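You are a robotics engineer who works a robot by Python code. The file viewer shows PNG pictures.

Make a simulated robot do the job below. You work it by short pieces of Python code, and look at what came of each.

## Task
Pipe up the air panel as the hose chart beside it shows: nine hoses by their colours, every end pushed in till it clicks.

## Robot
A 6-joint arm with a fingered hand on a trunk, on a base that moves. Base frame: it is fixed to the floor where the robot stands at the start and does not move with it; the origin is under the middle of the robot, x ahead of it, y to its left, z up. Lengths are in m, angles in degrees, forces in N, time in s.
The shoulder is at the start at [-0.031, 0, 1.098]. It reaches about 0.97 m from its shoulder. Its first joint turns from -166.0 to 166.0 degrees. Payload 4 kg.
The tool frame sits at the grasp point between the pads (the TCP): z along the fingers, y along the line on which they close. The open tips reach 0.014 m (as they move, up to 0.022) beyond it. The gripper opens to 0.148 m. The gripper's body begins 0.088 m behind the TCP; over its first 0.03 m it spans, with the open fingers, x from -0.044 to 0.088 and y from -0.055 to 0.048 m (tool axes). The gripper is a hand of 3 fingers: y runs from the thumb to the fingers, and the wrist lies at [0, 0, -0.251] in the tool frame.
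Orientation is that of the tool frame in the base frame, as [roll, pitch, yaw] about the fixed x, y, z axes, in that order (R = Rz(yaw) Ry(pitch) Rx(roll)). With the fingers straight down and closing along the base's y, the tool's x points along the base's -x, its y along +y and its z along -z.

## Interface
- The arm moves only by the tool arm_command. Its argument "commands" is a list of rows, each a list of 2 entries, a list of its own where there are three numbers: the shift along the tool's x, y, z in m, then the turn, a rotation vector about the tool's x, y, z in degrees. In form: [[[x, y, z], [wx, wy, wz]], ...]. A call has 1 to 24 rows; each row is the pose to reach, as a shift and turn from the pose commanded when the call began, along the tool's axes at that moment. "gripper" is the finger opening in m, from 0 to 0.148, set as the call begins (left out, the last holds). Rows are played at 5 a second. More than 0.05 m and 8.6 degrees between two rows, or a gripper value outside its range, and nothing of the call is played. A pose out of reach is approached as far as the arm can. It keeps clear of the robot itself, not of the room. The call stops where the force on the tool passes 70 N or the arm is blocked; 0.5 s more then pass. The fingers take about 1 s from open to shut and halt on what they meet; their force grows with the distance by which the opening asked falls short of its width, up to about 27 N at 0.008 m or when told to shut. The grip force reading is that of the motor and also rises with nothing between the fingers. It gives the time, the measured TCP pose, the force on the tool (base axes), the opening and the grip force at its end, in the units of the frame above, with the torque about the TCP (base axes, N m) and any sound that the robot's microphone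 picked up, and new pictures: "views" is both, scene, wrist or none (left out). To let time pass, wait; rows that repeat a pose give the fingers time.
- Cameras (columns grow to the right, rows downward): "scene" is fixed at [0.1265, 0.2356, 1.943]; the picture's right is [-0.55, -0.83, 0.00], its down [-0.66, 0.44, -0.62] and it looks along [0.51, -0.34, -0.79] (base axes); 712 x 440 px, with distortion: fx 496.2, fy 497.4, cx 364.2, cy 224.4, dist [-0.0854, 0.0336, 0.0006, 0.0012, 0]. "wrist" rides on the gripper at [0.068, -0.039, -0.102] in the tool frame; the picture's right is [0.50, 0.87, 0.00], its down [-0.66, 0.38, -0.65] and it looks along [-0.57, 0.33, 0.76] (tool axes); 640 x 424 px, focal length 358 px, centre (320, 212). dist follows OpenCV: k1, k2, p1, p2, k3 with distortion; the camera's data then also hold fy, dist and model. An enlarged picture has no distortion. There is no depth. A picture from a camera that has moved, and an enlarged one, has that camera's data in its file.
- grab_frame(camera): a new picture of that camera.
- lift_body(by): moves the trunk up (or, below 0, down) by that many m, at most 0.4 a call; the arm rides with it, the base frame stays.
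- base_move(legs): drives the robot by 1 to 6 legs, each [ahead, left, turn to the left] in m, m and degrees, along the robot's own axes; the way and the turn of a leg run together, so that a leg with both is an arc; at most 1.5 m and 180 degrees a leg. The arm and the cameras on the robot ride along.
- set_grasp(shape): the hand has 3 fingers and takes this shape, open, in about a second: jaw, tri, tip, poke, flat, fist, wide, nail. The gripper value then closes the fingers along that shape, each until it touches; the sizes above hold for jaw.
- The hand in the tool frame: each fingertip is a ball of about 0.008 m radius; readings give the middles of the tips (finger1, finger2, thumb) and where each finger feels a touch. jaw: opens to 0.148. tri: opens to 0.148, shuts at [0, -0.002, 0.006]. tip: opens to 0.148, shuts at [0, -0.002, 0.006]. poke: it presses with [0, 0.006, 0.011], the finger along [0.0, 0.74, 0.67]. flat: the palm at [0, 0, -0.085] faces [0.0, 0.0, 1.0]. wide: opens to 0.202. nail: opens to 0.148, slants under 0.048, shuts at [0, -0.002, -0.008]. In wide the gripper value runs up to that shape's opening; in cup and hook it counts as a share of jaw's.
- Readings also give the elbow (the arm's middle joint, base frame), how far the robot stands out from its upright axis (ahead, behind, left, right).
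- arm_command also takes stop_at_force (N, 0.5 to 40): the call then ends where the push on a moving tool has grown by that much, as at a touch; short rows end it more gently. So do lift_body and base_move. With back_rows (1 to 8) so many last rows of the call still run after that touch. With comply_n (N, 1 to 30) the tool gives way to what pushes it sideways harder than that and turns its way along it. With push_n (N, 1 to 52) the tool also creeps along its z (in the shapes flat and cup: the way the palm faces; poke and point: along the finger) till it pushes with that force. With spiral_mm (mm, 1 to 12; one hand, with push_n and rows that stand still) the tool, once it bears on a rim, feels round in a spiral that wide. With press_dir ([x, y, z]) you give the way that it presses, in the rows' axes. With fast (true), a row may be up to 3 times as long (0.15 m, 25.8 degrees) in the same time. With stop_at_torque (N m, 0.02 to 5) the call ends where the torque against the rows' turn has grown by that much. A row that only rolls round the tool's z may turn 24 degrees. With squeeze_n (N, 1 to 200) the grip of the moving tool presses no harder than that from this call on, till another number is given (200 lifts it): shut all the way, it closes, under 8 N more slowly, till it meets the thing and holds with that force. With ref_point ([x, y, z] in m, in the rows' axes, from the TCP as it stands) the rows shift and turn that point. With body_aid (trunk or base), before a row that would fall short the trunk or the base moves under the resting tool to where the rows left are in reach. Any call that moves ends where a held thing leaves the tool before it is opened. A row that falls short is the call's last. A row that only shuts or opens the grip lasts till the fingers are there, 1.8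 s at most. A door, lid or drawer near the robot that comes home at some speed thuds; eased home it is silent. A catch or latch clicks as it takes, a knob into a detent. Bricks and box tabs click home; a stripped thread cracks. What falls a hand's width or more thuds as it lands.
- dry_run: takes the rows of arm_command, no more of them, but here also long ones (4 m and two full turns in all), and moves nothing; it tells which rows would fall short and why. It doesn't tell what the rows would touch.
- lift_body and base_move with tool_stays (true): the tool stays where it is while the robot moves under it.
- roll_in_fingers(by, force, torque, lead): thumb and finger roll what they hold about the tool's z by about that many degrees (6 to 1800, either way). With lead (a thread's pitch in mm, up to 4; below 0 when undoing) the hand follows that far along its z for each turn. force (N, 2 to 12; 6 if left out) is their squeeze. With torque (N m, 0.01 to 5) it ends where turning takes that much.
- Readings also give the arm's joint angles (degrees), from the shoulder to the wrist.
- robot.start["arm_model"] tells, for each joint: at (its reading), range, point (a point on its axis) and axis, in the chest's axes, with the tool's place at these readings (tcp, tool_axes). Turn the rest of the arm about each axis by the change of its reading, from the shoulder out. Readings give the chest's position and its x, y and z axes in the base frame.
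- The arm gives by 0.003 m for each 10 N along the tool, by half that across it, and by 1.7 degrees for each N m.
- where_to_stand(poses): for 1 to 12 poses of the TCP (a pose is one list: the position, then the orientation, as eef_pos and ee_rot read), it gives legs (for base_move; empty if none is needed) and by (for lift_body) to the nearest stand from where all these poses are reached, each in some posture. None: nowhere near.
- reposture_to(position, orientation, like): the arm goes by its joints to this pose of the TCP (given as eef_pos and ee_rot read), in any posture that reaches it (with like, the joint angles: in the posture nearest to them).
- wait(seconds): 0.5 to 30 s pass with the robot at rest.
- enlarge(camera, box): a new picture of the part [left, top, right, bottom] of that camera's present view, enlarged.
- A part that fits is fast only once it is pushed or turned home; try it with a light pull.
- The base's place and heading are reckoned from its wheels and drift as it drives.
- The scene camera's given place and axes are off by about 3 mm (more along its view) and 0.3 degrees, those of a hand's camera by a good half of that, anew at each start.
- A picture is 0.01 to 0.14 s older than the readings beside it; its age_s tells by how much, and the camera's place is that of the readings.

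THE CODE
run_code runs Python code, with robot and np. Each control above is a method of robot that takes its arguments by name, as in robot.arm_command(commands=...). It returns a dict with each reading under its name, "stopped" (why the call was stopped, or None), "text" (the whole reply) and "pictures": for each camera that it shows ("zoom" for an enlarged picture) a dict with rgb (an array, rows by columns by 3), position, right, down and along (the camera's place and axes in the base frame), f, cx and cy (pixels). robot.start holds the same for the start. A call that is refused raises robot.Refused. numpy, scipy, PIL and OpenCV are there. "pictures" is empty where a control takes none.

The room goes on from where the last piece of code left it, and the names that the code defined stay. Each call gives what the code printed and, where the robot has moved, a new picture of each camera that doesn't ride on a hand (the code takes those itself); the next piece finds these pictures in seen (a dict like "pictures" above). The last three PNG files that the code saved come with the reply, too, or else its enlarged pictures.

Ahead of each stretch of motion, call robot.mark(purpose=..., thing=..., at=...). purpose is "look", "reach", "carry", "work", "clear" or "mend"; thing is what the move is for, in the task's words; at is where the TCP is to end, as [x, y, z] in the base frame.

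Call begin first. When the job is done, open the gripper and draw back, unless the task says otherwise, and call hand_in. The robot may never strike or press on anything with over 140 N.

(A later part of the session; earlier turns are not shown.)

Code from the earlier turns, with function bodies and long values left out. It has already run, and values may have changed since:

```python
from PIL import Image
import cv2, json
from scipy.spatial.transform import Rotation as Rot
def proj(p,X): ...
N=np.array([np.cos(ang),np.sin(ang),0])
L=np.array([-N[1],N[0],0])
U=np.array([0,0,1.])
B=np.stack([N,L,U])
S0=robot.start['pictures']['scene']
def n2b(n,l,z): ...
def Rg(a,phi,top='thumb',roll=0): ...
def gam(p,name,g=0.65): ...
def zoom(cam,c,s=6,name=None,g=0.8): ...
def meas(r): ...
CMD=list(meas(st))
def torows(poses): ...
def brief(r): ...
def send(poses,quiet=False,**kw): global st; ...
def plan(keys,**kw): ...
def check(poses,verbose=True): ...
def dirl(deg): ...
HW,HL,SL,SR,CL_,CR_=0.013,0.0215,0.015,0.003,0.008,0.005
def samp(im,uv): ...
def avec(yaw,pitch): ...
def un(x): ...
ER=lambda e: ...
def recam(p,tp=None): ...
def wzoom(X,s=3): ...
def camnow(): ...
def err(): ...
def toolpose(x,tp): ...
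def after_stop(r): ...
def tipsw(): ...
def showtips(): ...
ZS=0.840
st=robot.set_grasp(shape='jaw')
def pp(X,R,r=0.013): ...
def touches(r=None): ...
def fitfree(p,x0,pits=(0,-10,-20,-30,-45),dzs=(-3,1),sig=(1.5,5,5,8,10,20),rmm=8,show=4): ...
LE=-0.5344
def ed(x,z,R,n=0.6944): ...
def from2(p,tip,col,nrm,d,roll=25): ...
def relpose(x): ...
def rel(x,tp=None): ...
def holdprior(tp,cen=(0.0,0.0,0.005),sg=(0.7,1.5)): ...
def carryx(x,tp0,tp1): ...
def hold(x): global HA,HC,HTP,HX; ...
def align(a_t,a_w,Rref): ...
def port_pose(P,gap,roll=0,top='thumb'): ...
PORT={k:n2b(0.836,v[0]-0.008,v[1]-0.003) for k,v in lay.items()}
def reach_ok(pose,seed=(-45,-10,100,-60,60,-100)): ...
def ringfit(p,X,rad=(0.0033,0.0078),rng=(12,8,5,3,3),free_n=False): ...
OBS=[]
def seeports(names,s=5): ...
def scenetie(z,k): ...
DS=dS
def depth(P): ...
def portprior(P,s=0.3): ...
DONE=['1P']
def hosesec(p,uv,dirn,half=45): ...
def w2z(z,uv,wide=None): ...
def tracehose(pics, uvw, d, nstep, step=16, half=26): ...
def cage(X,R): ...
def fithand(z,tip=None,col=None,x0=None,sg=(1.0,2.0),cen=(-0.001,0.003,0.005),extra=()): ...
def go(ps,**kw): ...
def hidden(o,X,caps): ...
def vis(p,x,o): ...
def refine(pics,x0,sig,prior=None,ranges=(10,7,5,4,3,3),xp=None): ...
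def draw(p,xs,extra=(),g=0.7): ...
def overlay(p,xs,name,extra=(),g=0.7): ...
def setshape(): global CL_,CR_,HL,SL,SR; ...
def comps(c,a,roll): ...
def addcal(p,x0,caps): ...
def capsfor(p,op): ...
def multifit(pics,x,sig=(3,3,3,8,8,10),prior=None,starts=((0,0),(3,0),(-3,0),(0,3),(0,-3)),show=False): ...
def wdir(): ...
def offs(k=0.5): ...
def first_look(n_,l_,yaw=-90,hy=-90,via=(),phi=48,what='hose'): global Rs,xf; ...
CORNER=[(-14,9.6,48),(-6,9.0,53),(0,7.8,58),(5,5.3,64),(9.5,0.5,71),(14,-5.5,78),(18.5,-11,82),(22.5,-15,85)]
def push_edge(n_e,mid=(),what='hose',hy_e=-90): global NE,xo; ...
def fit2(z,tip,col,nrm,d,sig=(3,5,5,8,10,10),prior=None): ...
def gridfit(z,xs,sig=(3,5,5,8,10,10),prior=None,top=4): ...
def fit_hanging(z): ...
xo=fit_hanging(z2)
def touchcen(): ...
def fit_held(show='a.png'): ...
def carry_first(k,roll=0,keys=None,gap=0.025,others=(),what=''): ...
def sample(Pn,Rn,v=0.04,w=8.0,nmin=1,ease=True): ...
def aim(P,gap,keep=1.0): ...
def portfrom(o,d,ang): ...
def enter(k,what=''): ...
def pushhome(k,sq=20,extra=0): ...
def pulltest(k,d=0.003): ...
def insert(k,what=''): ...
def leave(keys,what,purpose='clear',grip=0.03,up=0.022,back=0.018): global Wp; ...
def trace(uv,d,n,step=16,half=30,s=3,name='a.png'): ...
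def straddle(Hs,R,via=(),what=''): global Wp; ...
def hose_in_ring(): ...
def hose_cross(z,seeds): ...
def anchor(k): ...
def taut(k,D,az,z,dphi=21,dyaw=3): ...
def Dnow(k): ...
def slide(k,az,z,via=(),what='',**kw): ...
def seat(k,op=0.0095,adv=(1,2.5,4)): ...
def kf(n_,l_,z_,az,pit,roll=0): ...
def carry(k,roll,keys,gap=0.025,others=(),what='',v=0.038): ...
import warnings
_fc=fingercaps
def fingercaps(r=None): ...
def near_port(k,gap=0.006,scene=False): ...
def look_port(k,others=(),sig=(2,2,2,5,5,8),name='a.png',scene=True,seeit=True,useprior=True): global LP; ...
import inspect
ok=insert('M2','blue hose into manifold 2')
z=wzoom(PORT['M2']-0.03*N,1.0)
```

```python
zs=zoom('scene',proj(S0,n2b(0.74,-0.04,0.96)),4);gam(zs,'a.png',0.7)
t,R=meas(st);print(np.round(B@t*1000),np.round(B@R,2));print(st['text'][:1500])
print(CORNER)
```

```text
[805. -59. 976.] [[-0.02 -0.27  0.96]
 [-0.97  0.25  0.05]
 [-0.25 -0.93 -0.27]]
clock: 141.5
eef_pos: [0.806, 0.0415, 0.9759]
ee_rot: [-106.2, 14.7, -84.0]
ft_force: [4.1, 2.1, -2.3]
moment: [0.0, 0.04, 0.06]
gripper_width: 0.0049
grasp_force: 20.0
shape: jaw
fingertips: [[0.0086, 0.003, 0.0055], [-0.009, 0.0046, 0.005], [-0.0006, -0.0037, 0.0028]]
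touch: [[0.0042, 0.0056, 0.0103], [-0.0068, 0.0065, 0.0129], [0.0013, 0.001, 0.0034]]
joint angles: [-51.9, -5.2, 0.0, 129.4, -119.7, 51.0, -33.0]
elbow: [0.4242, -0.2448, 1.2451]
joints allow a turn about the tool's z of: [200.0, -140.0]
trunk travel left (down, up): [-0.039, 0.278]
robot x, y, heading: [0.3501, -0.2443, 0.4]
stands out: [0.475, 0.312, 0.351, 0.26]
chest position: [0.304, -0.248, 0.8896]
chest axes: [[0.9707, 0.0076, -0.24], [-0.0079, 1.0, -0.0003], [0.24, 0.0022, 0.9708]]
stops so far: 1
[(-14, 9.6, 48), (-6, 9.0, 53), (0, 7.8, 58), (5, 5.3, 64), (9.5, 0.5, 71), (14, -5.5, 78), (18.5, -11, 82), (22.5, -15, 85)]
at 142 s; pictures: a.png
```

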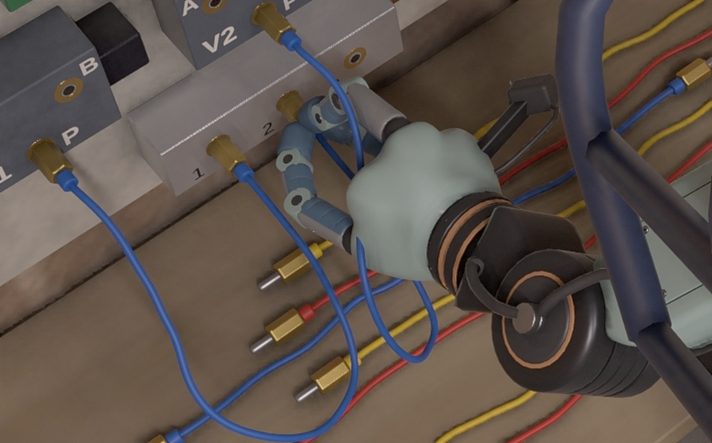

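```python
R0=CMD[1].copy()
r=leave([(n2b(0.772,-0.125,1.004),Rot.from_rotvec(np.radians(-6)*U).as_matrix()@R0),(n2b(0.715,-0.235,0.99),Rg(dirl(-36),30,'thumb',6))],'blue hose at manifold 2')
zs=zoom('scene',proj(S0,n2b(0.72,-0.08,0.96)),3);gam(zs,'a.png',0.7)
```

```text
rows 10 qend [-53. -20. 131. -78.  71. -60.] margin [110.  63.  11.  44.  44. 112.] min|J6| 51 max step [2. 4. 2. 9. 5. 6.] err 0.0 body max n 0.731 min z 0.955
t 145.4 tcp nlz [ 0.7135 -0.2331  0.9863] F nlz [-1.1  0.3  0.3] M [0.01, 0.0, 0.03] w 0.03 gf 0.0 q [-53. -19. 131. -78.  72. -59.]
    fingertips: [[0.0192, 0.0111, 0.0063], [-0.0205, 0.0118, 0.0059], [-0.0002, -0.0227, 0.0062]]
    joints allow a turn about the tool's z of: [230.0, -110.0]
meas-cmd mm [-1.5  1.9 -3.7] deg [-0.    0.   -0.14]
at 145 s; pictures: scene, w.png, a.png
```

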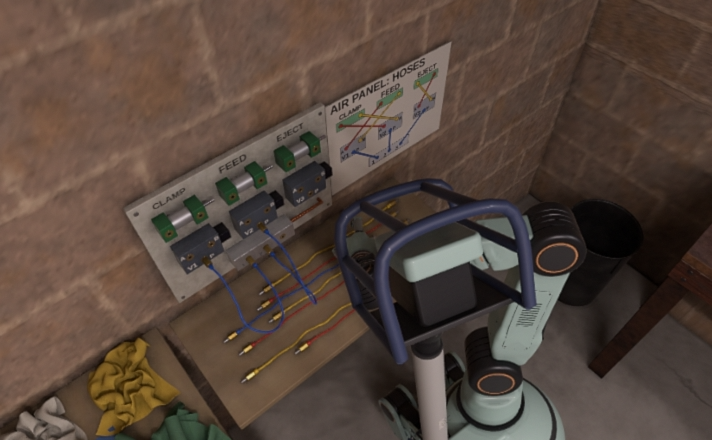

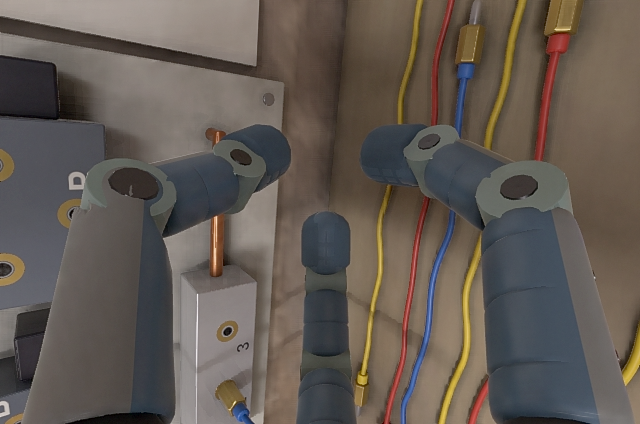

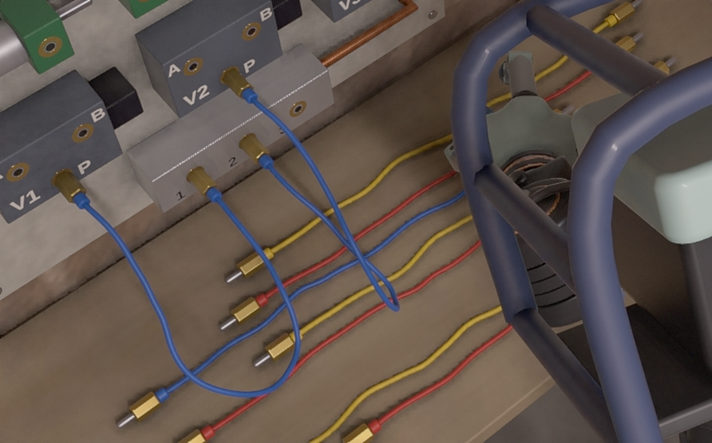

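```python
first_look(623,-438,via=[(n2b(0.655,-0.325,0.94),Rg(dirl(-70),42))],what='red hose (FEED left to V1 A)')
```

```text
rows 9 qend [-24. -13. 128. -48.  74. -50.] margin [111.  65.  16.  86.  34. 112.] min|J6| 72 max step [6. 1. 2. 5. 3. 2.] err 0.0 body max n 0.683 min z 0.919
t 147.7 tcp nlz [ 0.6236 -0.3783  0.8846] F nlz [-0.4  0.9  0.1] M [0.04, 0.0, -0.01] w 0.015 gf 1.5 q [-24. -12. 128. -47.  75. -50.]
    fingertips: [[0.0118, 0.0072, 0.0052], [-0.0114, 0.0066, 0.0048], [0.0, -0.0127, 0.0056]]
    joints allow a turn about the tool's z of: [220.0, -120.0]
meas-cmd mm [ 0.6  0.4 -1. ] deg [ 0.    0.2  -0.24]
6.3 [ 629.3 -441.   846.5  -91.     0.    29.9] 0.028
at 148 s; pictures: scene, w.png, a.png
```

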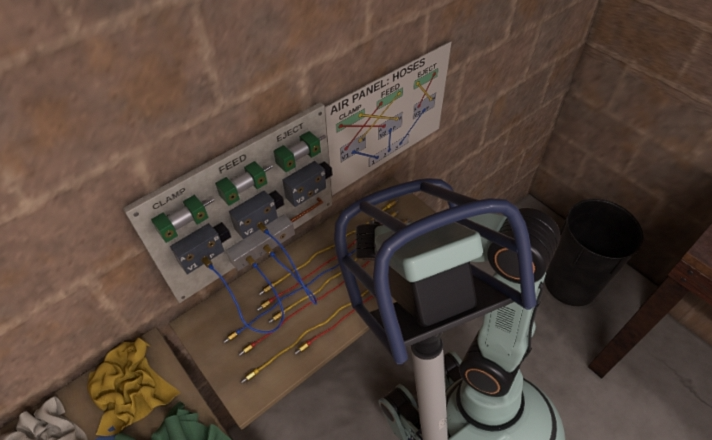

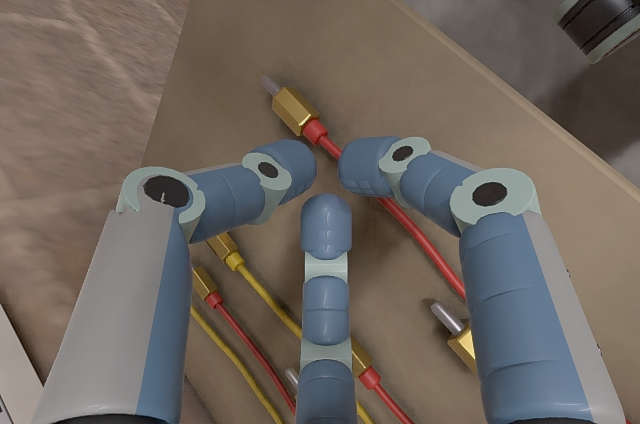

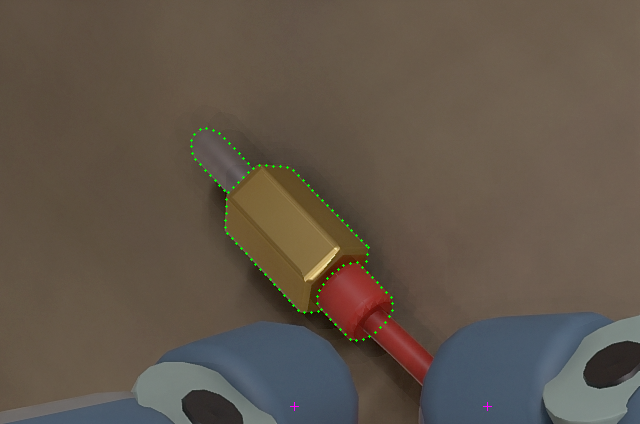

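```python
WH='red hose (FEED left to V1 A)'
z2=push_edge(0.628,what=WH)
```

```text
rows 17 qend [  36.   -1.  113.    5.   53. -134.] margin [128.  72.  16. 110.  40.  38.] min|J6| 45 max step [ 5.  3.  3. 12.  4. 14.] err 0.0 body max n 0.685 min z 0.892
t 151.5 tcp nlz [ 0.6256 -0.5624  0.8308] F nlz [ 0.1 -2.5  0.7] M [0.06, 0.02, 0.02] w 0.0091 gf 0.1 q [  36.   -1.  113.    5.   53. -134.]
    fingertips: [[0.0133, 0.0084, 0.0074], [-0.0134, 0.0088, 0.0083], [0.0, -0.0127, 0.0063]]
    touch: [[0.0288, 0.0261, -0.0119], [-0.0288, 0.0255, -0.0121], -]
    joints allow a turn about the tool's z of: [300.0, -30.0]
tips nlz mm [[612.3, -554.6, 822.7], [639.0, -554.4, 821.8], [625.5, -575.6, 825.6]]
meas-cmd mm [-2.2  0.7 -0.8] deg [-0.   -0.   -0.24]
at 152 s; pictures: scene, b.png
```

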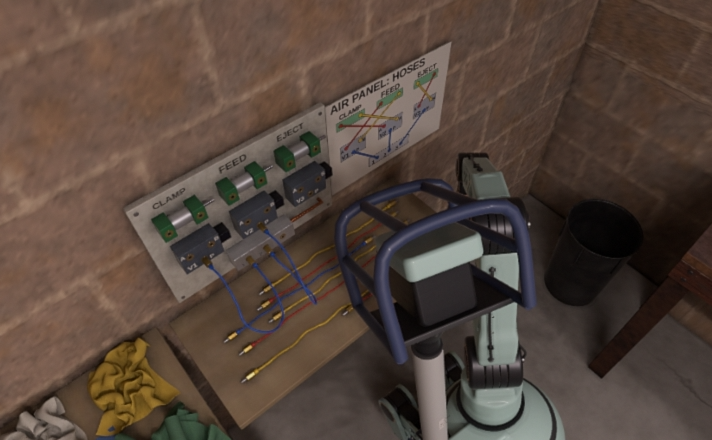

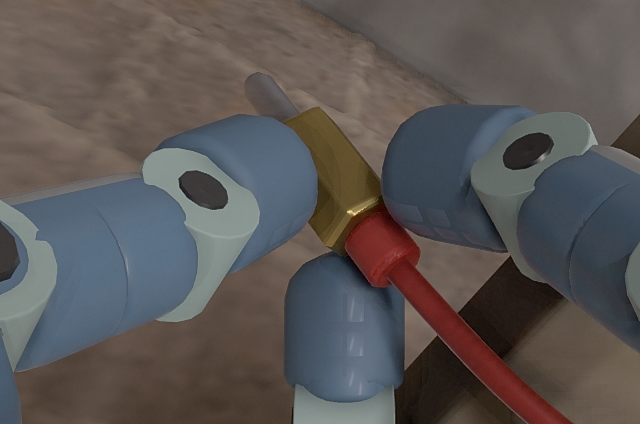

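```python
def open_round(what):
    global xo
    p,R=pp(n2b(NE,LE-0.0215,ZS-0.0185),Rg(-L,88),0.0185)
    robot.mark(purpose='reach',thing=what,at=p.tolist())
    send(plan([(p-offs(0.5),R)],v=0.004,ease=False),gripper=0.021);print(err())
    xo=fit_hanging(wzoom(n2b(NE,-0.56,0.818),2.4))
open_round(WH)
```

```text
t 152.4 tcp nlz [ 0.6288 -0.5644  0.8267] F nlz [ 0.4 -3.3  0.7] M [0.06, 0.0, -0.04] w 0.0253 gf 0.1 q [  37.    1.  111.    8.   55. -137.]
    fingertips: [[0.0182, 0.0099, 0.0055], [-0.0185, 0.0099, 0.0052], [-0.0003, -0.0189, 0.006]]
    touch: [[0.0352, 0.0282, -0.0137], [-0.0348, 0.0288, -0.0138], -]
    joints allow a turn about the tool's z of: [310.0, -30.0]
meas-cmd mm [-0.3  0.9 -1.5] deg [ 0.2  -0.   -0.24]
grid 3.31 [ 628.  -575.5  805.9  -91.7  -42.4  -12. ] [0.3 0.2 0.5 0.6 0.7 1.6] 0.032
tips (s,side,up) mm [[25.2, -18.0, -2.7], [26.1, 18.6, -3.1], [4.5, 1.2, 16.7]]
s20 (n,x,z) [628.5  26.3 -20.6]
at 152 s; pictures: scene, a.png
```

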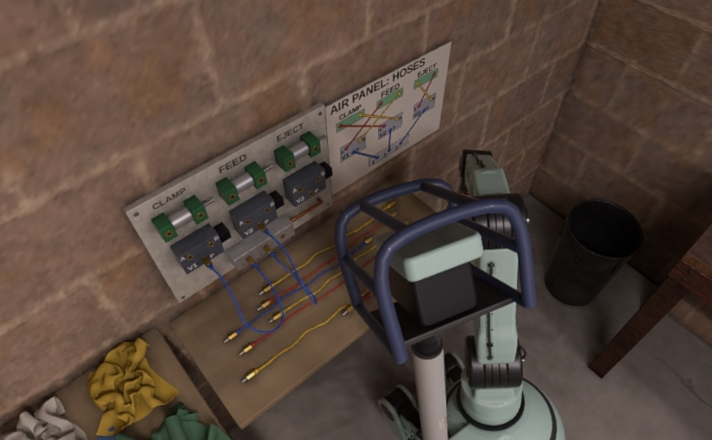

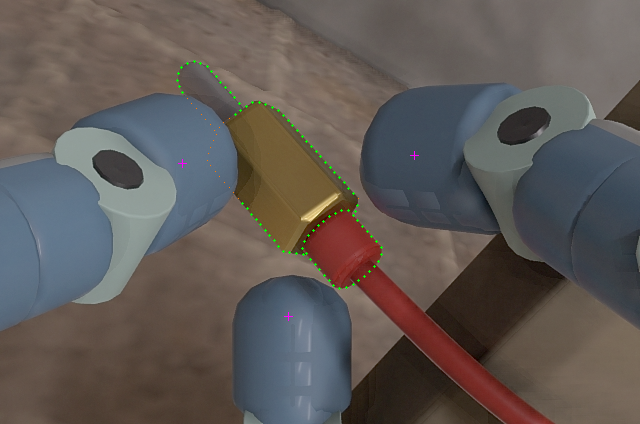

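```python
def grab(what,s_t=20,up_t=-6):
    c,a,_=un(xo);T=tipsw();w=np.cross(np.cross(a,U),a);w/=np.linalg.norm(w);s=np.cross(w,a)
    m=(T[0]+T[1])/2;goal=c-s_t/1000*a+up_t/1000*w;d=goal-m
    print('shift nlz',np.round(B@d*1000,1))
    if np.linalg.norm(d)>0.013: print('too far');return
    robot.mark(purpose='reach',thing=what,at=(CMD[0]+d).tolist())
    send(plan([(CMD[0]+d,CMD[1])],v=0.004,ease=False),quiet=True)
    r=send([tuple(CMD)]*2,gripper=0.0,squeeze_n=10)
    if r['gripper_width']<0.003: print('EMPTY?');wz=wzoom(n2b(NE,-0.56,0.818),2.4);gam(wz,'a.png',0.65);return
    robot.mark(purpose='carry',thing=what,at=(CMD[0]+0.07*U+0.025*N).tolist())
    send(plan([(CMD[0]+0.025*U-0.002*L,CMD[1]),(CMD[0]+0.07*U+0.025*N,Rg(-L,80))],v=0.025))
    return fit_held()
x=grab(WH)
```

```text
shift nlz [-0.4 -2.  -6.1]
t 154.2 tcp nlz [ 0.6288 -0.5671  0.8219] F nlz [-0.4  0.2  0.1] M [0.0, 0.01, 0.0] w 0.013 gf 10.2 q [  37.    2.  112.    8.   54. -138.]
    mean force: [-0.08, 0.06, -0.12]
    fingertips: [[0.0114, 0.006, 0.0056], [-0.0118, 0.0061, 0.0066], [0.0004, -0.0121, 0.0055]]
    touch: [[0.0071, 0.0044, 0.0043], [-0.0066, 0.0028, 0.0044], [-0.0004, -0.0069, 0.0083]]
    joints allow a turn about the tool's z of: [310.0, -30.0]
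t 155.7 tcp nlz [ 0.6534 -0.5678  0.8909] F nlz [-0.9  0.6 -0.3] M [0.0, 0.02, -0.02] w 0.0122 gf 9.9 q [  32.   -3.  106.   -0.   60. -127.]
    fingertips: [[0.0114, 0.006, 0.0056], [-0.0107, 0.0052, 0.0062], [0.0005, -0.0114, 0.0056]]
    touch: [[0.0068, 0.0041, 0.0039], [-0.0064, 0.0028, 0.0038], [0.0004, -0.0058, 0.0072]]
    joints allow a turn about the tool's z of: [300.0, -40.0]
centre [-0.0003  0.0015  0.005 ]
grid 2.08 [ 655.2 -574.9  872.3  -89.9  -52.9   30.2] [0.4 0.2 0.7 0.7 0.5 4.6] 0.074
front [-1.8 -3.8 19.5] tip [ -1.9 -10.5  32.5] axis [-0.005 -0.458  0.889] off 27.2
at 156 s; pictures: scene, a.png
```

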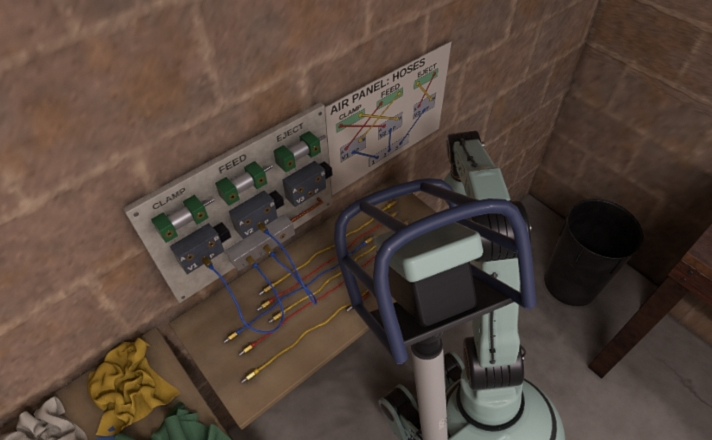

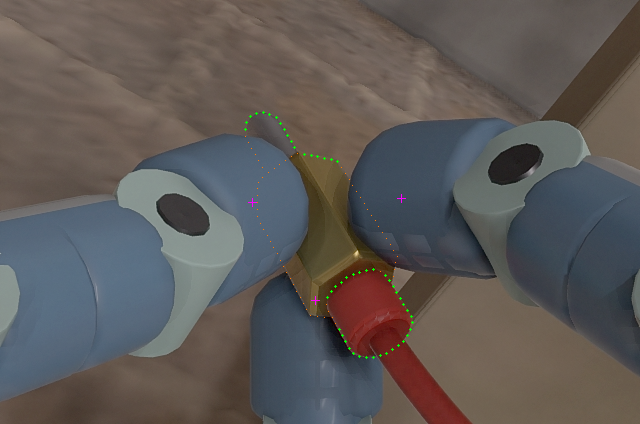

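```python
print({k:np.round(B@v*1000) for k,v in PORT.items()})
keys=[(n2b(0.68,-0.535,1.06),Rg(dirl(-80),62)),(n2b(0.715,-0.41,1.205),Rg(dirl(-54),44)),(n2b(0.755,-0.18,1.215),Rg(dirl(-18),33,'thumb',5))]
carry('FL',10,keys,others=['FR'],what=WH)
```

```text
{'CL': array([ 838.,  132., 1183.]), 'CR': array([ 838.,   62., 1183.]), 'FL': array([ 838.,  -12., 1183.]), 'FR': array([ 839.,  -83., 1183.]), 'EL': array([ 838., -156., 1183.]), 'ER': array([ 838., -226., 1183.]), '1A': array([ 838.,  116., 1089.]), '1B': array([ 838.,   64., 1089.]), '1P': array([ 839.,   91., 1057.]), '2A': array([ 838.,  -28., 1088.]), '2B': array([ 838.,  -81., 1087.]), '2P': array([ 837.,  -54., 1056.]), '3A': array([ 838., -172., 1088.]), '3B': array([ 838., -224., 1088.]), '3P': array([ 838., -198., 1057.]), 'M1': array([838.,  -5., 969.]), 'M2': array([838., -55., 969.]), 'M3': array([ 837., -105.,  968.])}
rows 23 qend [-67. -11.  93. -70.  60. -99.] margin [97. 60. 42. 94. 33. 45.] min|J6| 60 max step [9. 2. 3. 5. 4. 2.] err 0.0 body max n 0.723 min z 0.986
t 160.7 tcp nlz [ 0.7807 -0.0178  1.1876] F nlz [-0.5  0.3 -0.4] M [-0.01, 0.0, 0.02] w 0.0123 gf 10.0 q [-66. -11.  92. -69.  60. -99.]
    fingertips: [[0.0113, 0.0072, 0.0054], [-0.0118, 0.0065, 0.0043], [0.0, -0.0108, 0.0041]]
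    touch: [[0.0068, 0.0052, 0.0037], [-0.0054, 0.0034, 0.004], [0.0006, -0.0065, 0.0056]]
    joints allow a turn about the tool's z of: [270.0, -70.0]
meas-cmd mm [ 1.5 -2.8 -0.5] deg [-0.11  0.11 -0.2 ]
FL [ 837.9  -12.3 1183.9] r 8.53 sd 0.05 48
FR [ 838.6  -76.7 1186.3] r 7.8 sd nan 0
port [ 837.6  -12.6 1184.1] tip-port [-23.9  -1.8  -4.8] yaw,pitch [ 2.4 -7. ] sd [0.4 0.4 0.4 0.4 0.3 2.4] e 0.06
front [-1.9 -2.3 19.6] tip [-2.3 -7.3 33.3] axis [-0.028 -0.342  0.939] off 20.1
at 161 s; pictures: scene, w.png, a.png
```

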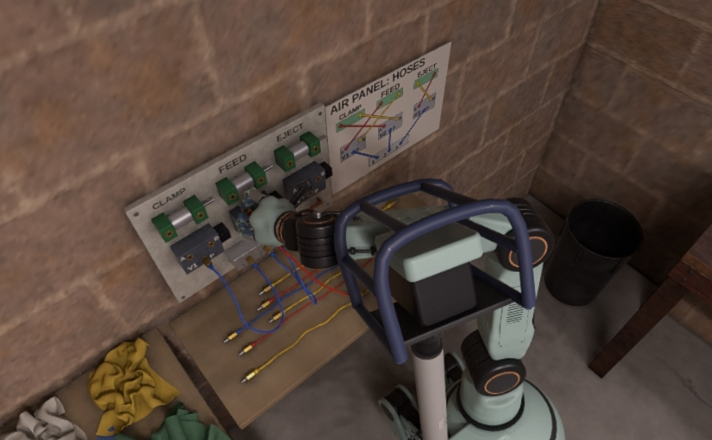

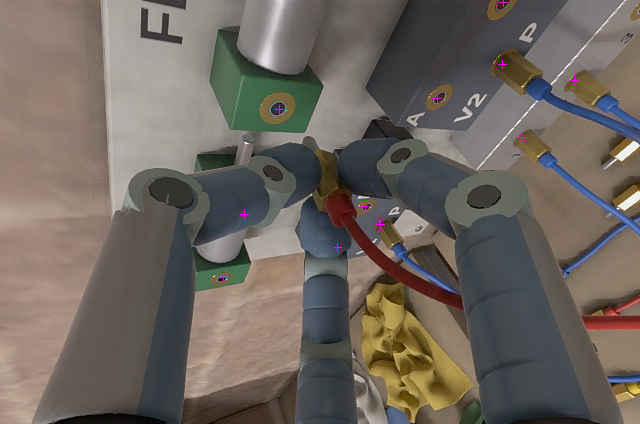

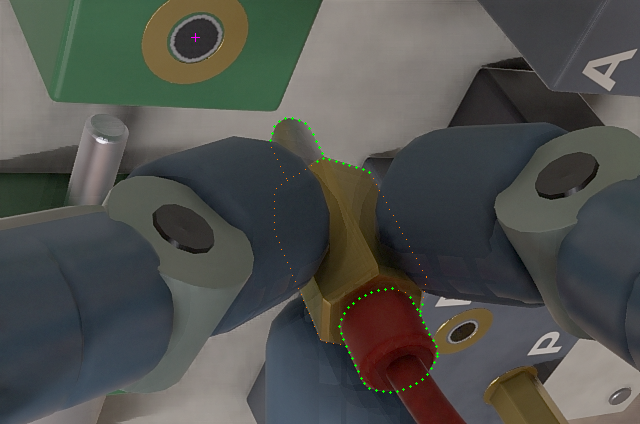

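```python
near_port('FL',gap=0.006,scene=False)
zc=zoom('scene',(388,118),4.5);gam(zc,'b.png',0.9)
```

```text
meas-cmd mm [ 2.2 -0.4 -0.5] deg [0.19 0.11 0.01] w 0.0135 gf 9.6 F [0.0, 0.1, 0.3]
FL [ 837.6  -12.4 1183.8] r 8.45 sd 0.32 36
port fit refused
port [ 837.6  -12.6 1184.1] tip-port [-4.5  0.7 -1.7] yaw,pitch [ 0.5 -4.7] sd [0.5 0.4 0.3 0.4 0.3 2.7] e 0.061
front [-1.8 -2.1 19.6] tip [-2.1 -5.9 33.7] axis [-0.018 -0.264  0.964] off 15.3
at 168 s; pictures: scene, a.png, b.png
```

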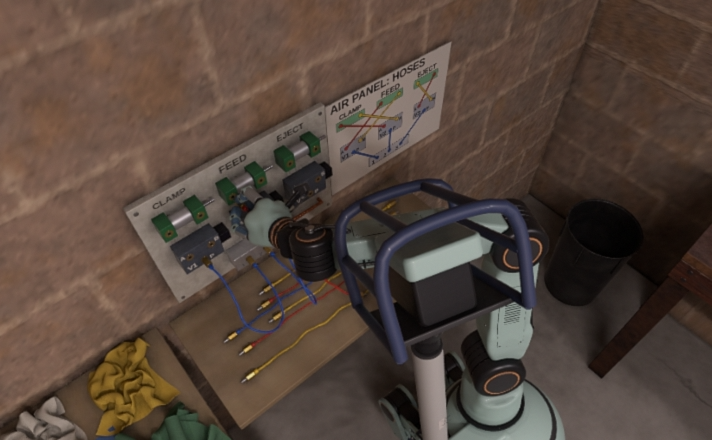

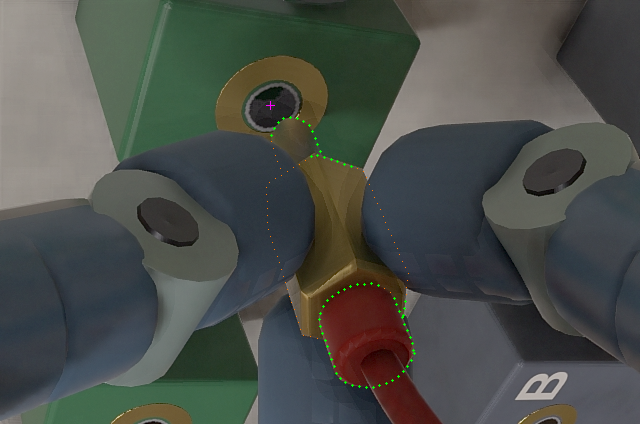

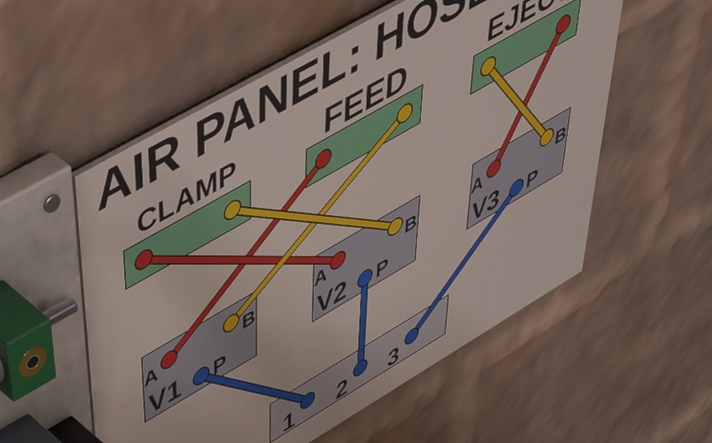

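```python
look_port('FL',scene=False,seeit=False)
ok=insert('FL',WH);print(ok,DONE)
```

```text
port [ 837.6  -12.6 1184.1] tip-port [-4.7  2.3 -4.2] yaw,pitch [  4.2 -11.6] sd [0.5 0.3 0.3 0.4 0.3 1.7] e 0.069
front [-2.3 -1.3 20. ] tip [-3.2 -3.3 34.4] axis [-0.058 -0.136  0.989] off 8.5
Traceback (most recent call last):
  File "code113", line 2, in <module>
    ok=insert('FL',WH);print(ok,DONE)
  File "code89", line 21, in insert
    if not enter(k,what):
           ~~~~~^^^^^^^^
  File "code89", line 7, in enter
    r=send([(p0+d/1000*N,Rr) for d in (min(d0+1.5,-3),-2,-0.5,1.2,3,5)],stop_at_force=5,quiet=True);d=depth(P)
  File "code19", line 20, in send
    r=robot.arm_command(commands=torows(part),**kw); st=r
Refused: row 1 steps farther than a row can; nothing moved
at 172 s; pictures: scene, a.png
```

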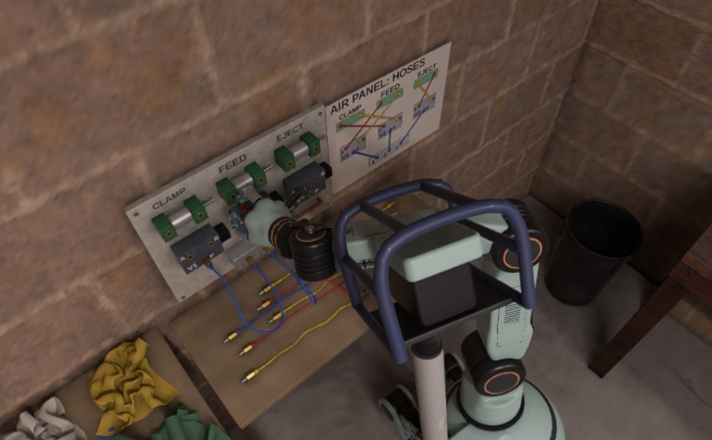

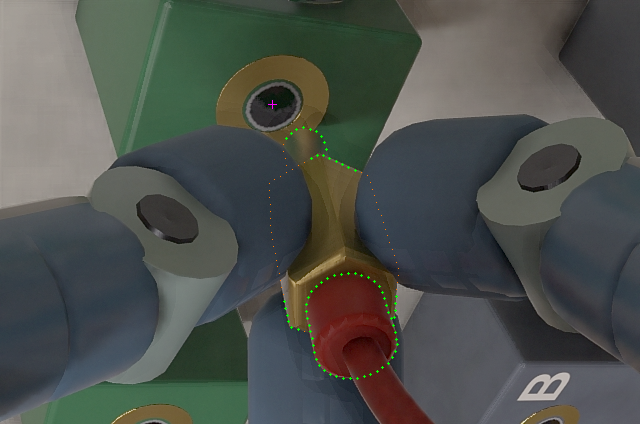

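```python
st=robot.wait(seconds=0.5);brief(st)
look_port('FL',scene=False,seeit=False,sig=(3,3,3,8,8,10))
ps=plan([aim(PORT['FL'],0.005,0.35)],v=0.01,w=6);check(ps);print(robot.dry_run(commands=torows(ps))['text'])
```

```text
t 172.8 tcp nlz [ 0.7992 -0.0144  1.1881] F nlz [-0.1 -0.5 -0.7] M [0.02, 0.02, 0.04] w 0.0133 gf 9.7 q [-66.  -9.  96. -80.  58. -89.]
    mean force: [-0.1, -0.34, -0.23]
    fingertips: [[0.0101, 0.0055, 0.005], [-0.0109, 0.0046, 0.006], [0.0001, -0.0121, 0.0056]]
    touch: [[0.0065, 0.0035, 0.0036], [-0.0063, 0.0024, 0.0055], [0.0003, -0.0065, 0.0062]]
port [ 837.6  -12.6 1184.1] tip-port [-4.9  2.  -3.8] yaw,pitch [  3.7 -11. ] sd [0.5 0.4 0.3 0.4 0.3 2.4] e 0.049
front [-2.4 -1.3 20. ] tip [-3.2 -3.4 34.4] axis [-0.052 -0.145  0.988] off 8.9
rows 3 qend [-67.  -8. 103. -98.  63. -72.] margin [97. 75. 44. 66. 52. 83.] min|J6| 58 max step [1. 1. 3. 8. 2. 7.] err 0.0 body max n 0.725 min z 1.152
every row is in reach
fingertips at the last pose, as now bent (base frame): [[0.8, 0.075, 1.177], [0.798, 0.097, 1.181], [0.802, 0.083, 1.195]]
at 173 s; pictures: scene, a.png
```

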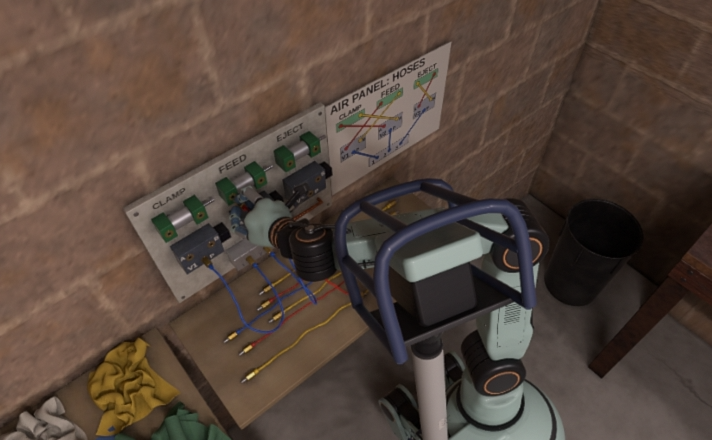

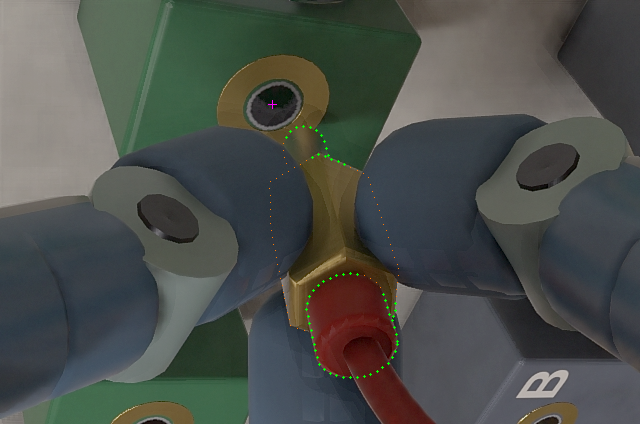

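```python
robot.mark(purpose='carry',thing=WH,at=aim(PORT['FL'],-0.014)[0].tolist())
near_port('FL',gap=0.006,scene=False)
```

```text
meas-cmd mm [ 2.  -1.9  0.1] deg [ 0.16  0.08 -0.36] w 0.0134 gf 9.9 F [-0.2, 0.1, 1.0]
FL [ 837.6  -13.9 1184.3] r 8.44 sd 0.03 30
port [ 838.   -13.7 1184.1] tip-port [-4.8 -1.1 -0.6] yaw,pitch [-1.5 -1.2] sd [0.5 0.3 0.2 0.3 0.2 2.3] e 0.042
front [-2.3 -1.  20.2] tip [-2.8 -2.9 34.7] axis [-0.029 -0.132  0.991] off 7.7
at 174 s; pictures: scene, a.png
```

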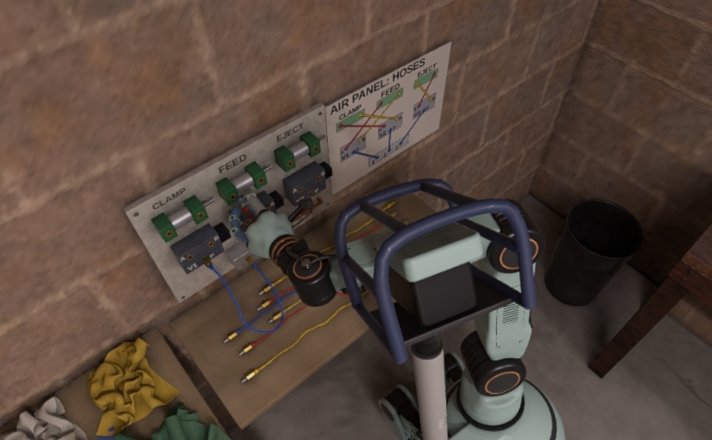

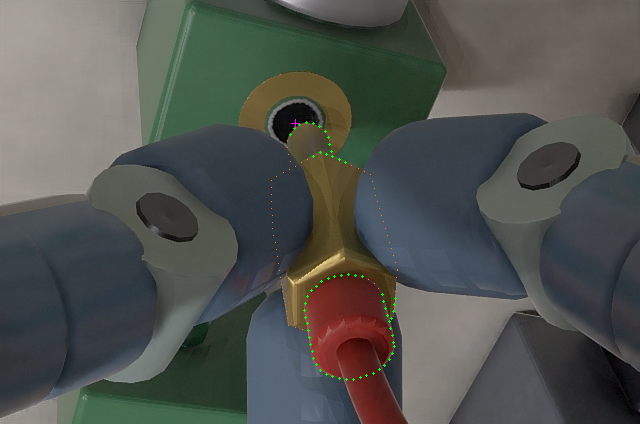

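```python
ok=insert('FL',WH);print(ok,DONE)
zs=zoom('scene',proj(S0,n2b(0.70,-0.06,0.98)),3.2);gam(zs,'b.png',0.7)
```

```text
entered: tip [ 3.8  1.4 -0.7] F [-0.7  0.6  0.9] None
t 178.0 tcp nlz [ 0.8206 -0.0144  1.1857] F nlz [-13.6   1.1   0.9] M [-0.03, 0.0, -0.01] w 0.0144 gf 19.2 q [ -63.   -7.  102. -100.   57.  -71.]
    fingertips: [[0.0097, 0.0056, 0.0042], [-0.0105, 0.005, 0.0051], [0.0007, -0.0105, 0.0032]]
    touch: [[0.0057, 0.0027, 0.0039], [-0.0058, 0.0028, 0.004], [0.0006, -0.0066, 0.0039]]
    joints allow a turn about the tool's z of: [240.0, -100.0]
    heard: snap
tip [17.4  1.5  0.1]
pull: F [-1.1  0.9  2.2] tip [16.4  1.  -1. ] None
True ['1P', 'M1', '2P', 'M2', 'FL']
at 179 s; pictures: scene, a.png, b.png
```

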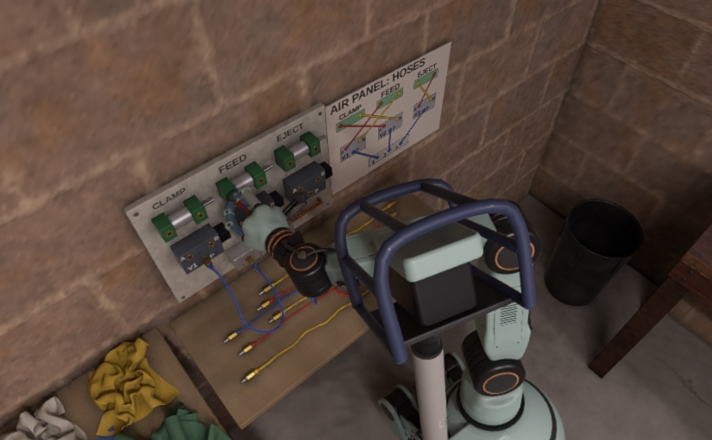

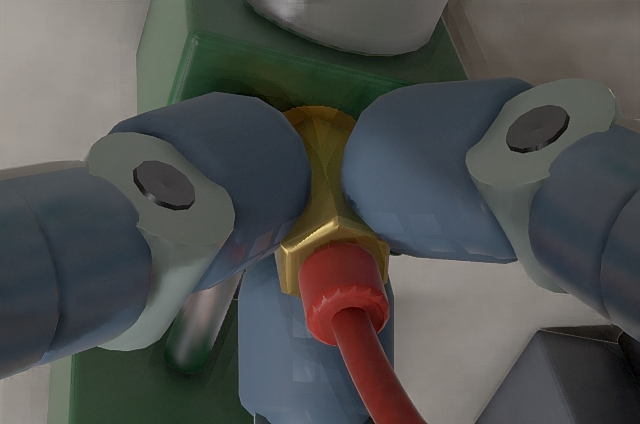

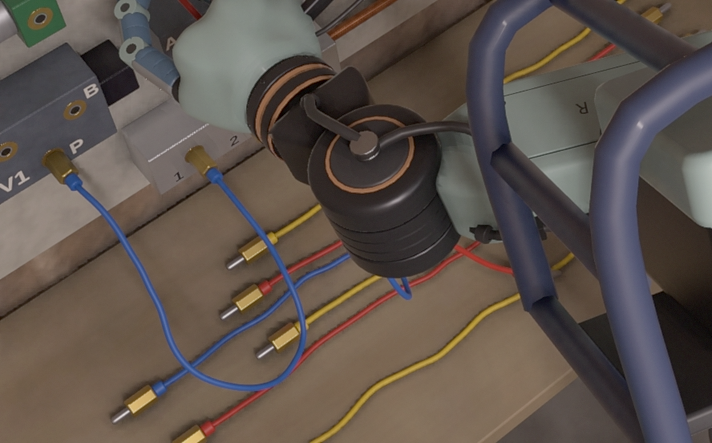

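```python
def pulltest(k,d=0.0035):
    P=PORT[k];t,R=meas(st);f=np.array(st['ft_force'])@N
    pb=CMD[0]-N*((CMD[0]-t)@N)+N*min(f,0)*0.00008
    robot.mark(purpose='work',thing='light pull to check the end',at=t.tolist())
    rows=[(pb+0.001*N,CMD[1])] if f<-5 else []
    r=send(rows+[(pb-d*N,CMD[1]),(pb-d*N,CMD[1])],quiet=True)
    print('pull: F',np.round(B@np.array(r.get('mean force',r['ft_force'])),1),'tip',depth(P),r.get('heard'))
    z=wzoom(P-0.012*N,3.0);gam(z,'a.png',0.65)
print(np.round(B@(CMD[0]-meas(st)[0])*1000,1))
pulltest('FL',0.0035)
z=wzoom(PORT['FL'],1.0);gam(z,'w.png',0.7)
```

```text
[-2.   0.3  1.2]
pull: F [3.5 1.  2.9] tip [16.1  0.9 -1.2] None
at 179 s; pictures: scene, a.png, w.png
```

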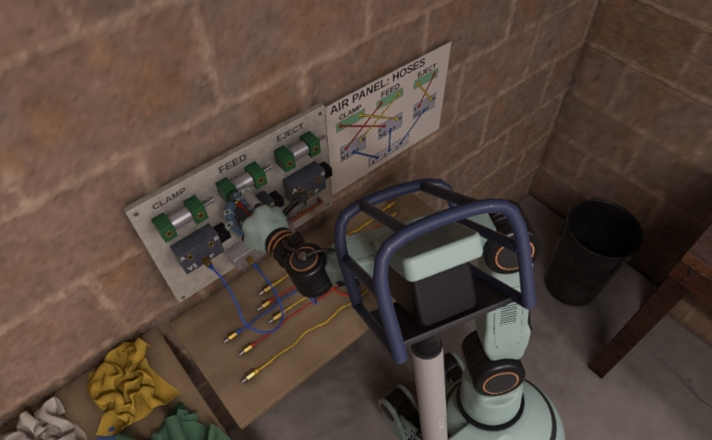

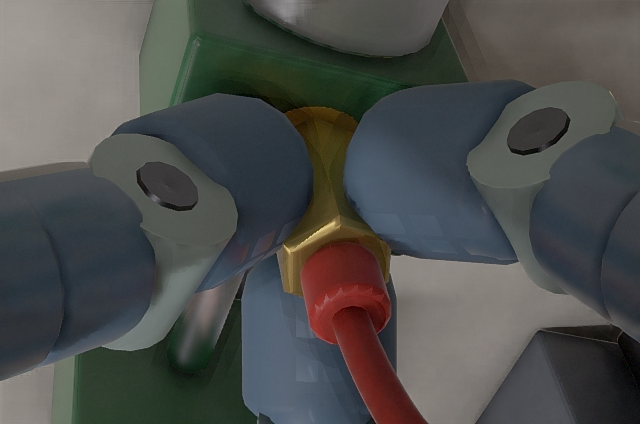

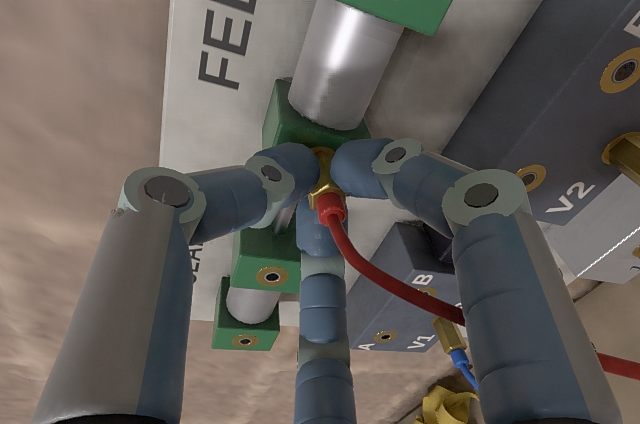

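```python
r=leave([(n2b(0.765,-0.055,1.20),Rg(dirl(-30),30,'thumb',5)),(n2b(0.70,-0.115,1.085),Rg(dirl(-100),62))],WH)
zs=zoom('scene',proj(S0,n2b(0.70,-0.06,0.98)),3.2);gam(zs,'b.png',0.7)
```

```text
rows 18 qend [-51.  12.  59. -31. 121. -45.] margin [92. 74. 44. 64. -7. 81.] min|J6| 58 max step [4. 3. 7. 7. 7. 7.] err 0.0 body max n 0.775 min z 1.14
NOT SENT would fall short: row 5, 6, 7, 8, 9, 10, 11, 12, 13, 14, 15, 16, 17, 18 (row 5: the arm would meet the robot's body; short by 0.008 m and 8.0 degrees; the last pose is in reach with the trunk moved by 0.05 m; with body_aid the robot looks for a place from which the rows are in reach)
at 179 s; pictures: scene, b.png
```

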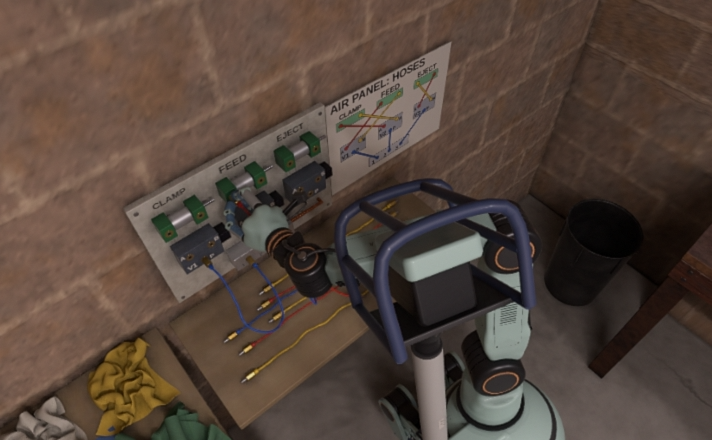

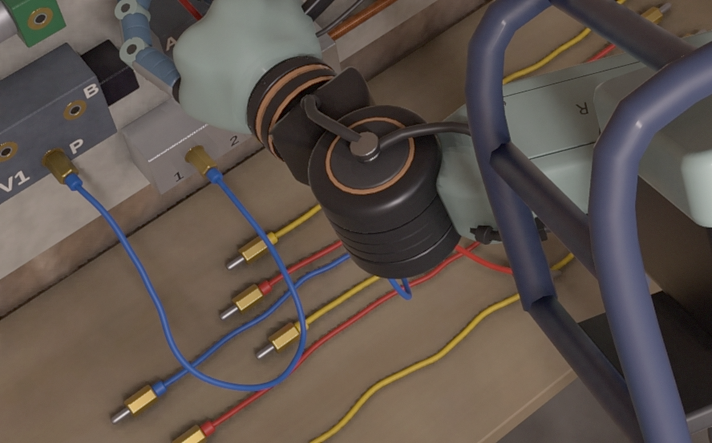

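```python
def drykeys(keys,v=0.036,show=True):
    ps=plan(keys,v=v);Q=check(ps,False)
    t=robot.dry_run(commands=torows(ps[len(ps)%2^1::2] if len(ps)>24 else ps))['text'].split('\n')[0]
    if show: print(len(ps),np.round(Q[-1]),'minJ1',round(Q[:,0].min()),'maxJ6',round(Q[:,4].max()),t[:150])
    return t.startswith('every')
k1=(CMD[0]-0.018*N+0.022*wdir(),CMD[1])
R0=CMD[1]
for mid in [[(n2b(0.775,-0.075,1.195),Rg(dirl(-8),16,'thumb',8)),(n2b(0.72,-0.16,1.09),Rg(dirl(-50),42))],[(n2b(0.775,-0.09,1.195),Rg(dirl(-15),22,'thumb',8)),(n2b(0.71,-0.17,1.07),Rg(dirl(-60),50))]]:
  for end in [(n2b(0.67,-0.15,0.97),Rg(dirl(-100),62)),(n2b(0.66,-0.17,0.96),Rg(dirl(-110),70)),(n2b(0.68,-0.10,0.97),Rg(dirl(-100),75)),(n2b(0.68,-0.10,0.97),Rg(dirl(-120),80))]:
    drykeys([k1]+mid+[end])
```

```text
18 [-47.   3.  91. -27.  99. -37.] minJ1 -68 maxJ6 103 every row is in reach
19 [-41.  -2.  96. -20.  93. -33.] minJ1 -68 maxJ6 102 every row is in reach
18 [-47.   3.  88. -20.  92. -38.] minJ1 -68 maxJ6 102 every row is in reach
21 [-44.   1.  88. -13.  90. -22.] minJ1 -68 maxJ6 103 every row is in reach
17 [-47.   3.  91. -27.  99. -37.] minJ1 -68 maxJ6 102 every row is in reach
19 [-41.  -2.  96. -20.  93. -33.] minJ1 -68 maxJ6 101 every row is in reach
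18 [-47.   3.  88. -20.  92. -38.] minJ1 -68 maxJ6 100 every row is in reach
20 [-44.   1.  88. -13.  90. -22.] minJ1 -68 maxJ6 101 every row is in reach
at 179 s; pictures: scene
```

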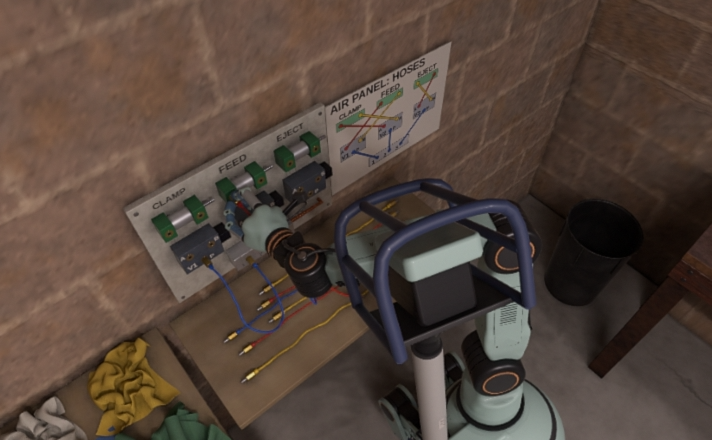

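```python
r=leave([(n2b(0.775,-0.09,1.195),Rg(dirl(-15),22,'thumb',8)),(n2b(0.715,-0.165,1.08),Rg(dirl(-58),48)),(n2b(0.675,-0.175,1.0),Rg(dirl(-92),63))],WH)
zs=zoom('scene',proj(S0,n2b(0.70,-0.06,0.98)),3.2);gam(zs,'b.png',0.7)
```

```text
rows 17 qend [-46.  -1.  91. -30.  99. -48.] margin [96. 71. 44. 64. 13. 81.] min|J6| 58 max step [2. 3. 3. 8. 6. 6.] err 0.0 body max n 0.735 min z 1.057
t 184.6 tcp nlz [ 0.6757 -0.1744  0.9999] F nlz [ 0.1 -0.4 -0.1] M [0.03, 0.03, 0.01] w 0.0301 gf 0.0 q [-46.  -1.  91. -30.  99. -48.]
    fingertips: [[0.0192, 0.0102, 0.0057], [-0.0195, 0.0109, 0.0058], [-0.0005, -0.0218, 0.0062]]
    joints allow a turn about the tool's z of: [220.0, -120.0]
meas-cmd mm [ 0.7  0.6 -0.1] deg [ 0.    0.1  -0.34]
at 185 s; pictures: scene, w.png, b.png
```

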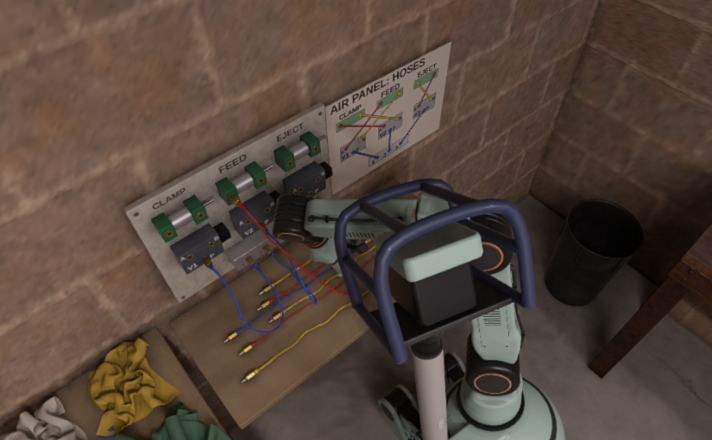

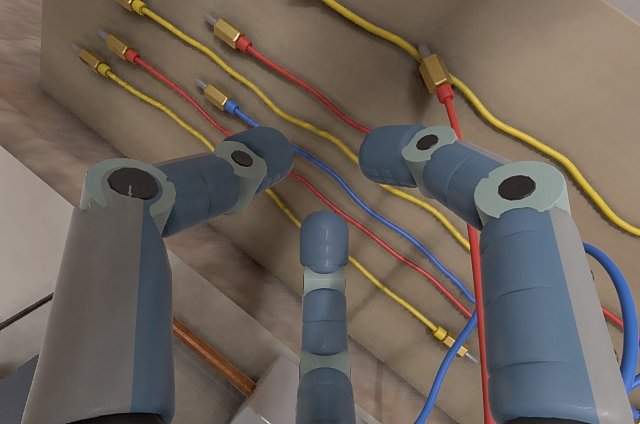

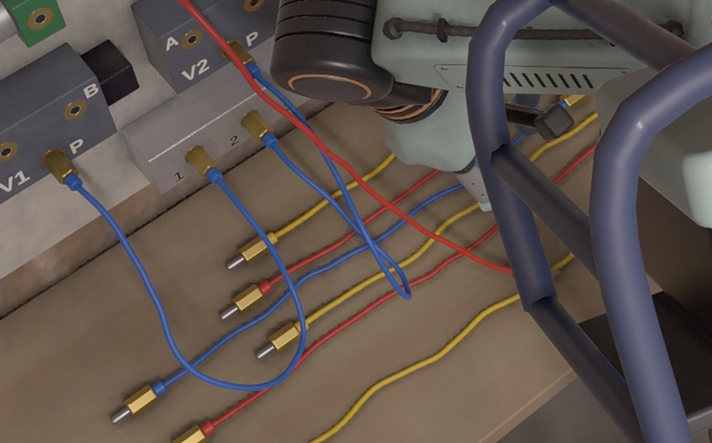

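```python
H=trace((449,108),(0.35,1),2)
H2=trace((473,235),(0.08,1),10,step=18)
z=recam(zoom('wrist',(437,82),5));gam(z,'b.png',0.7)
```

```text
[450. 108.] [ 651.7 -154.2  874.5]
[454. 123.] [ 656.  -146.7  881. ]
[473. 235.] [ 682.  -108.   937.6]
[475. 253.] [ 688.8 -100.8  938.2]
[476. 271.] [704.9 -86.5 921.3]
[478. 289.] [718.9 -73.7 911.6]
[479. 307.] [742.9 -52.5 887.6]
[481. 325.] [748.2 -46.5 896.7]
[482. 343.] [781.9 -16.7 864.8]
[483. 361.] [804.    3.6 853.6]
[485. 379.] [790.8  -5.7 887.5]
[485. 397.] [843.7  40.9 843.2]
at 185 s; pictures: a.png, b.png
```

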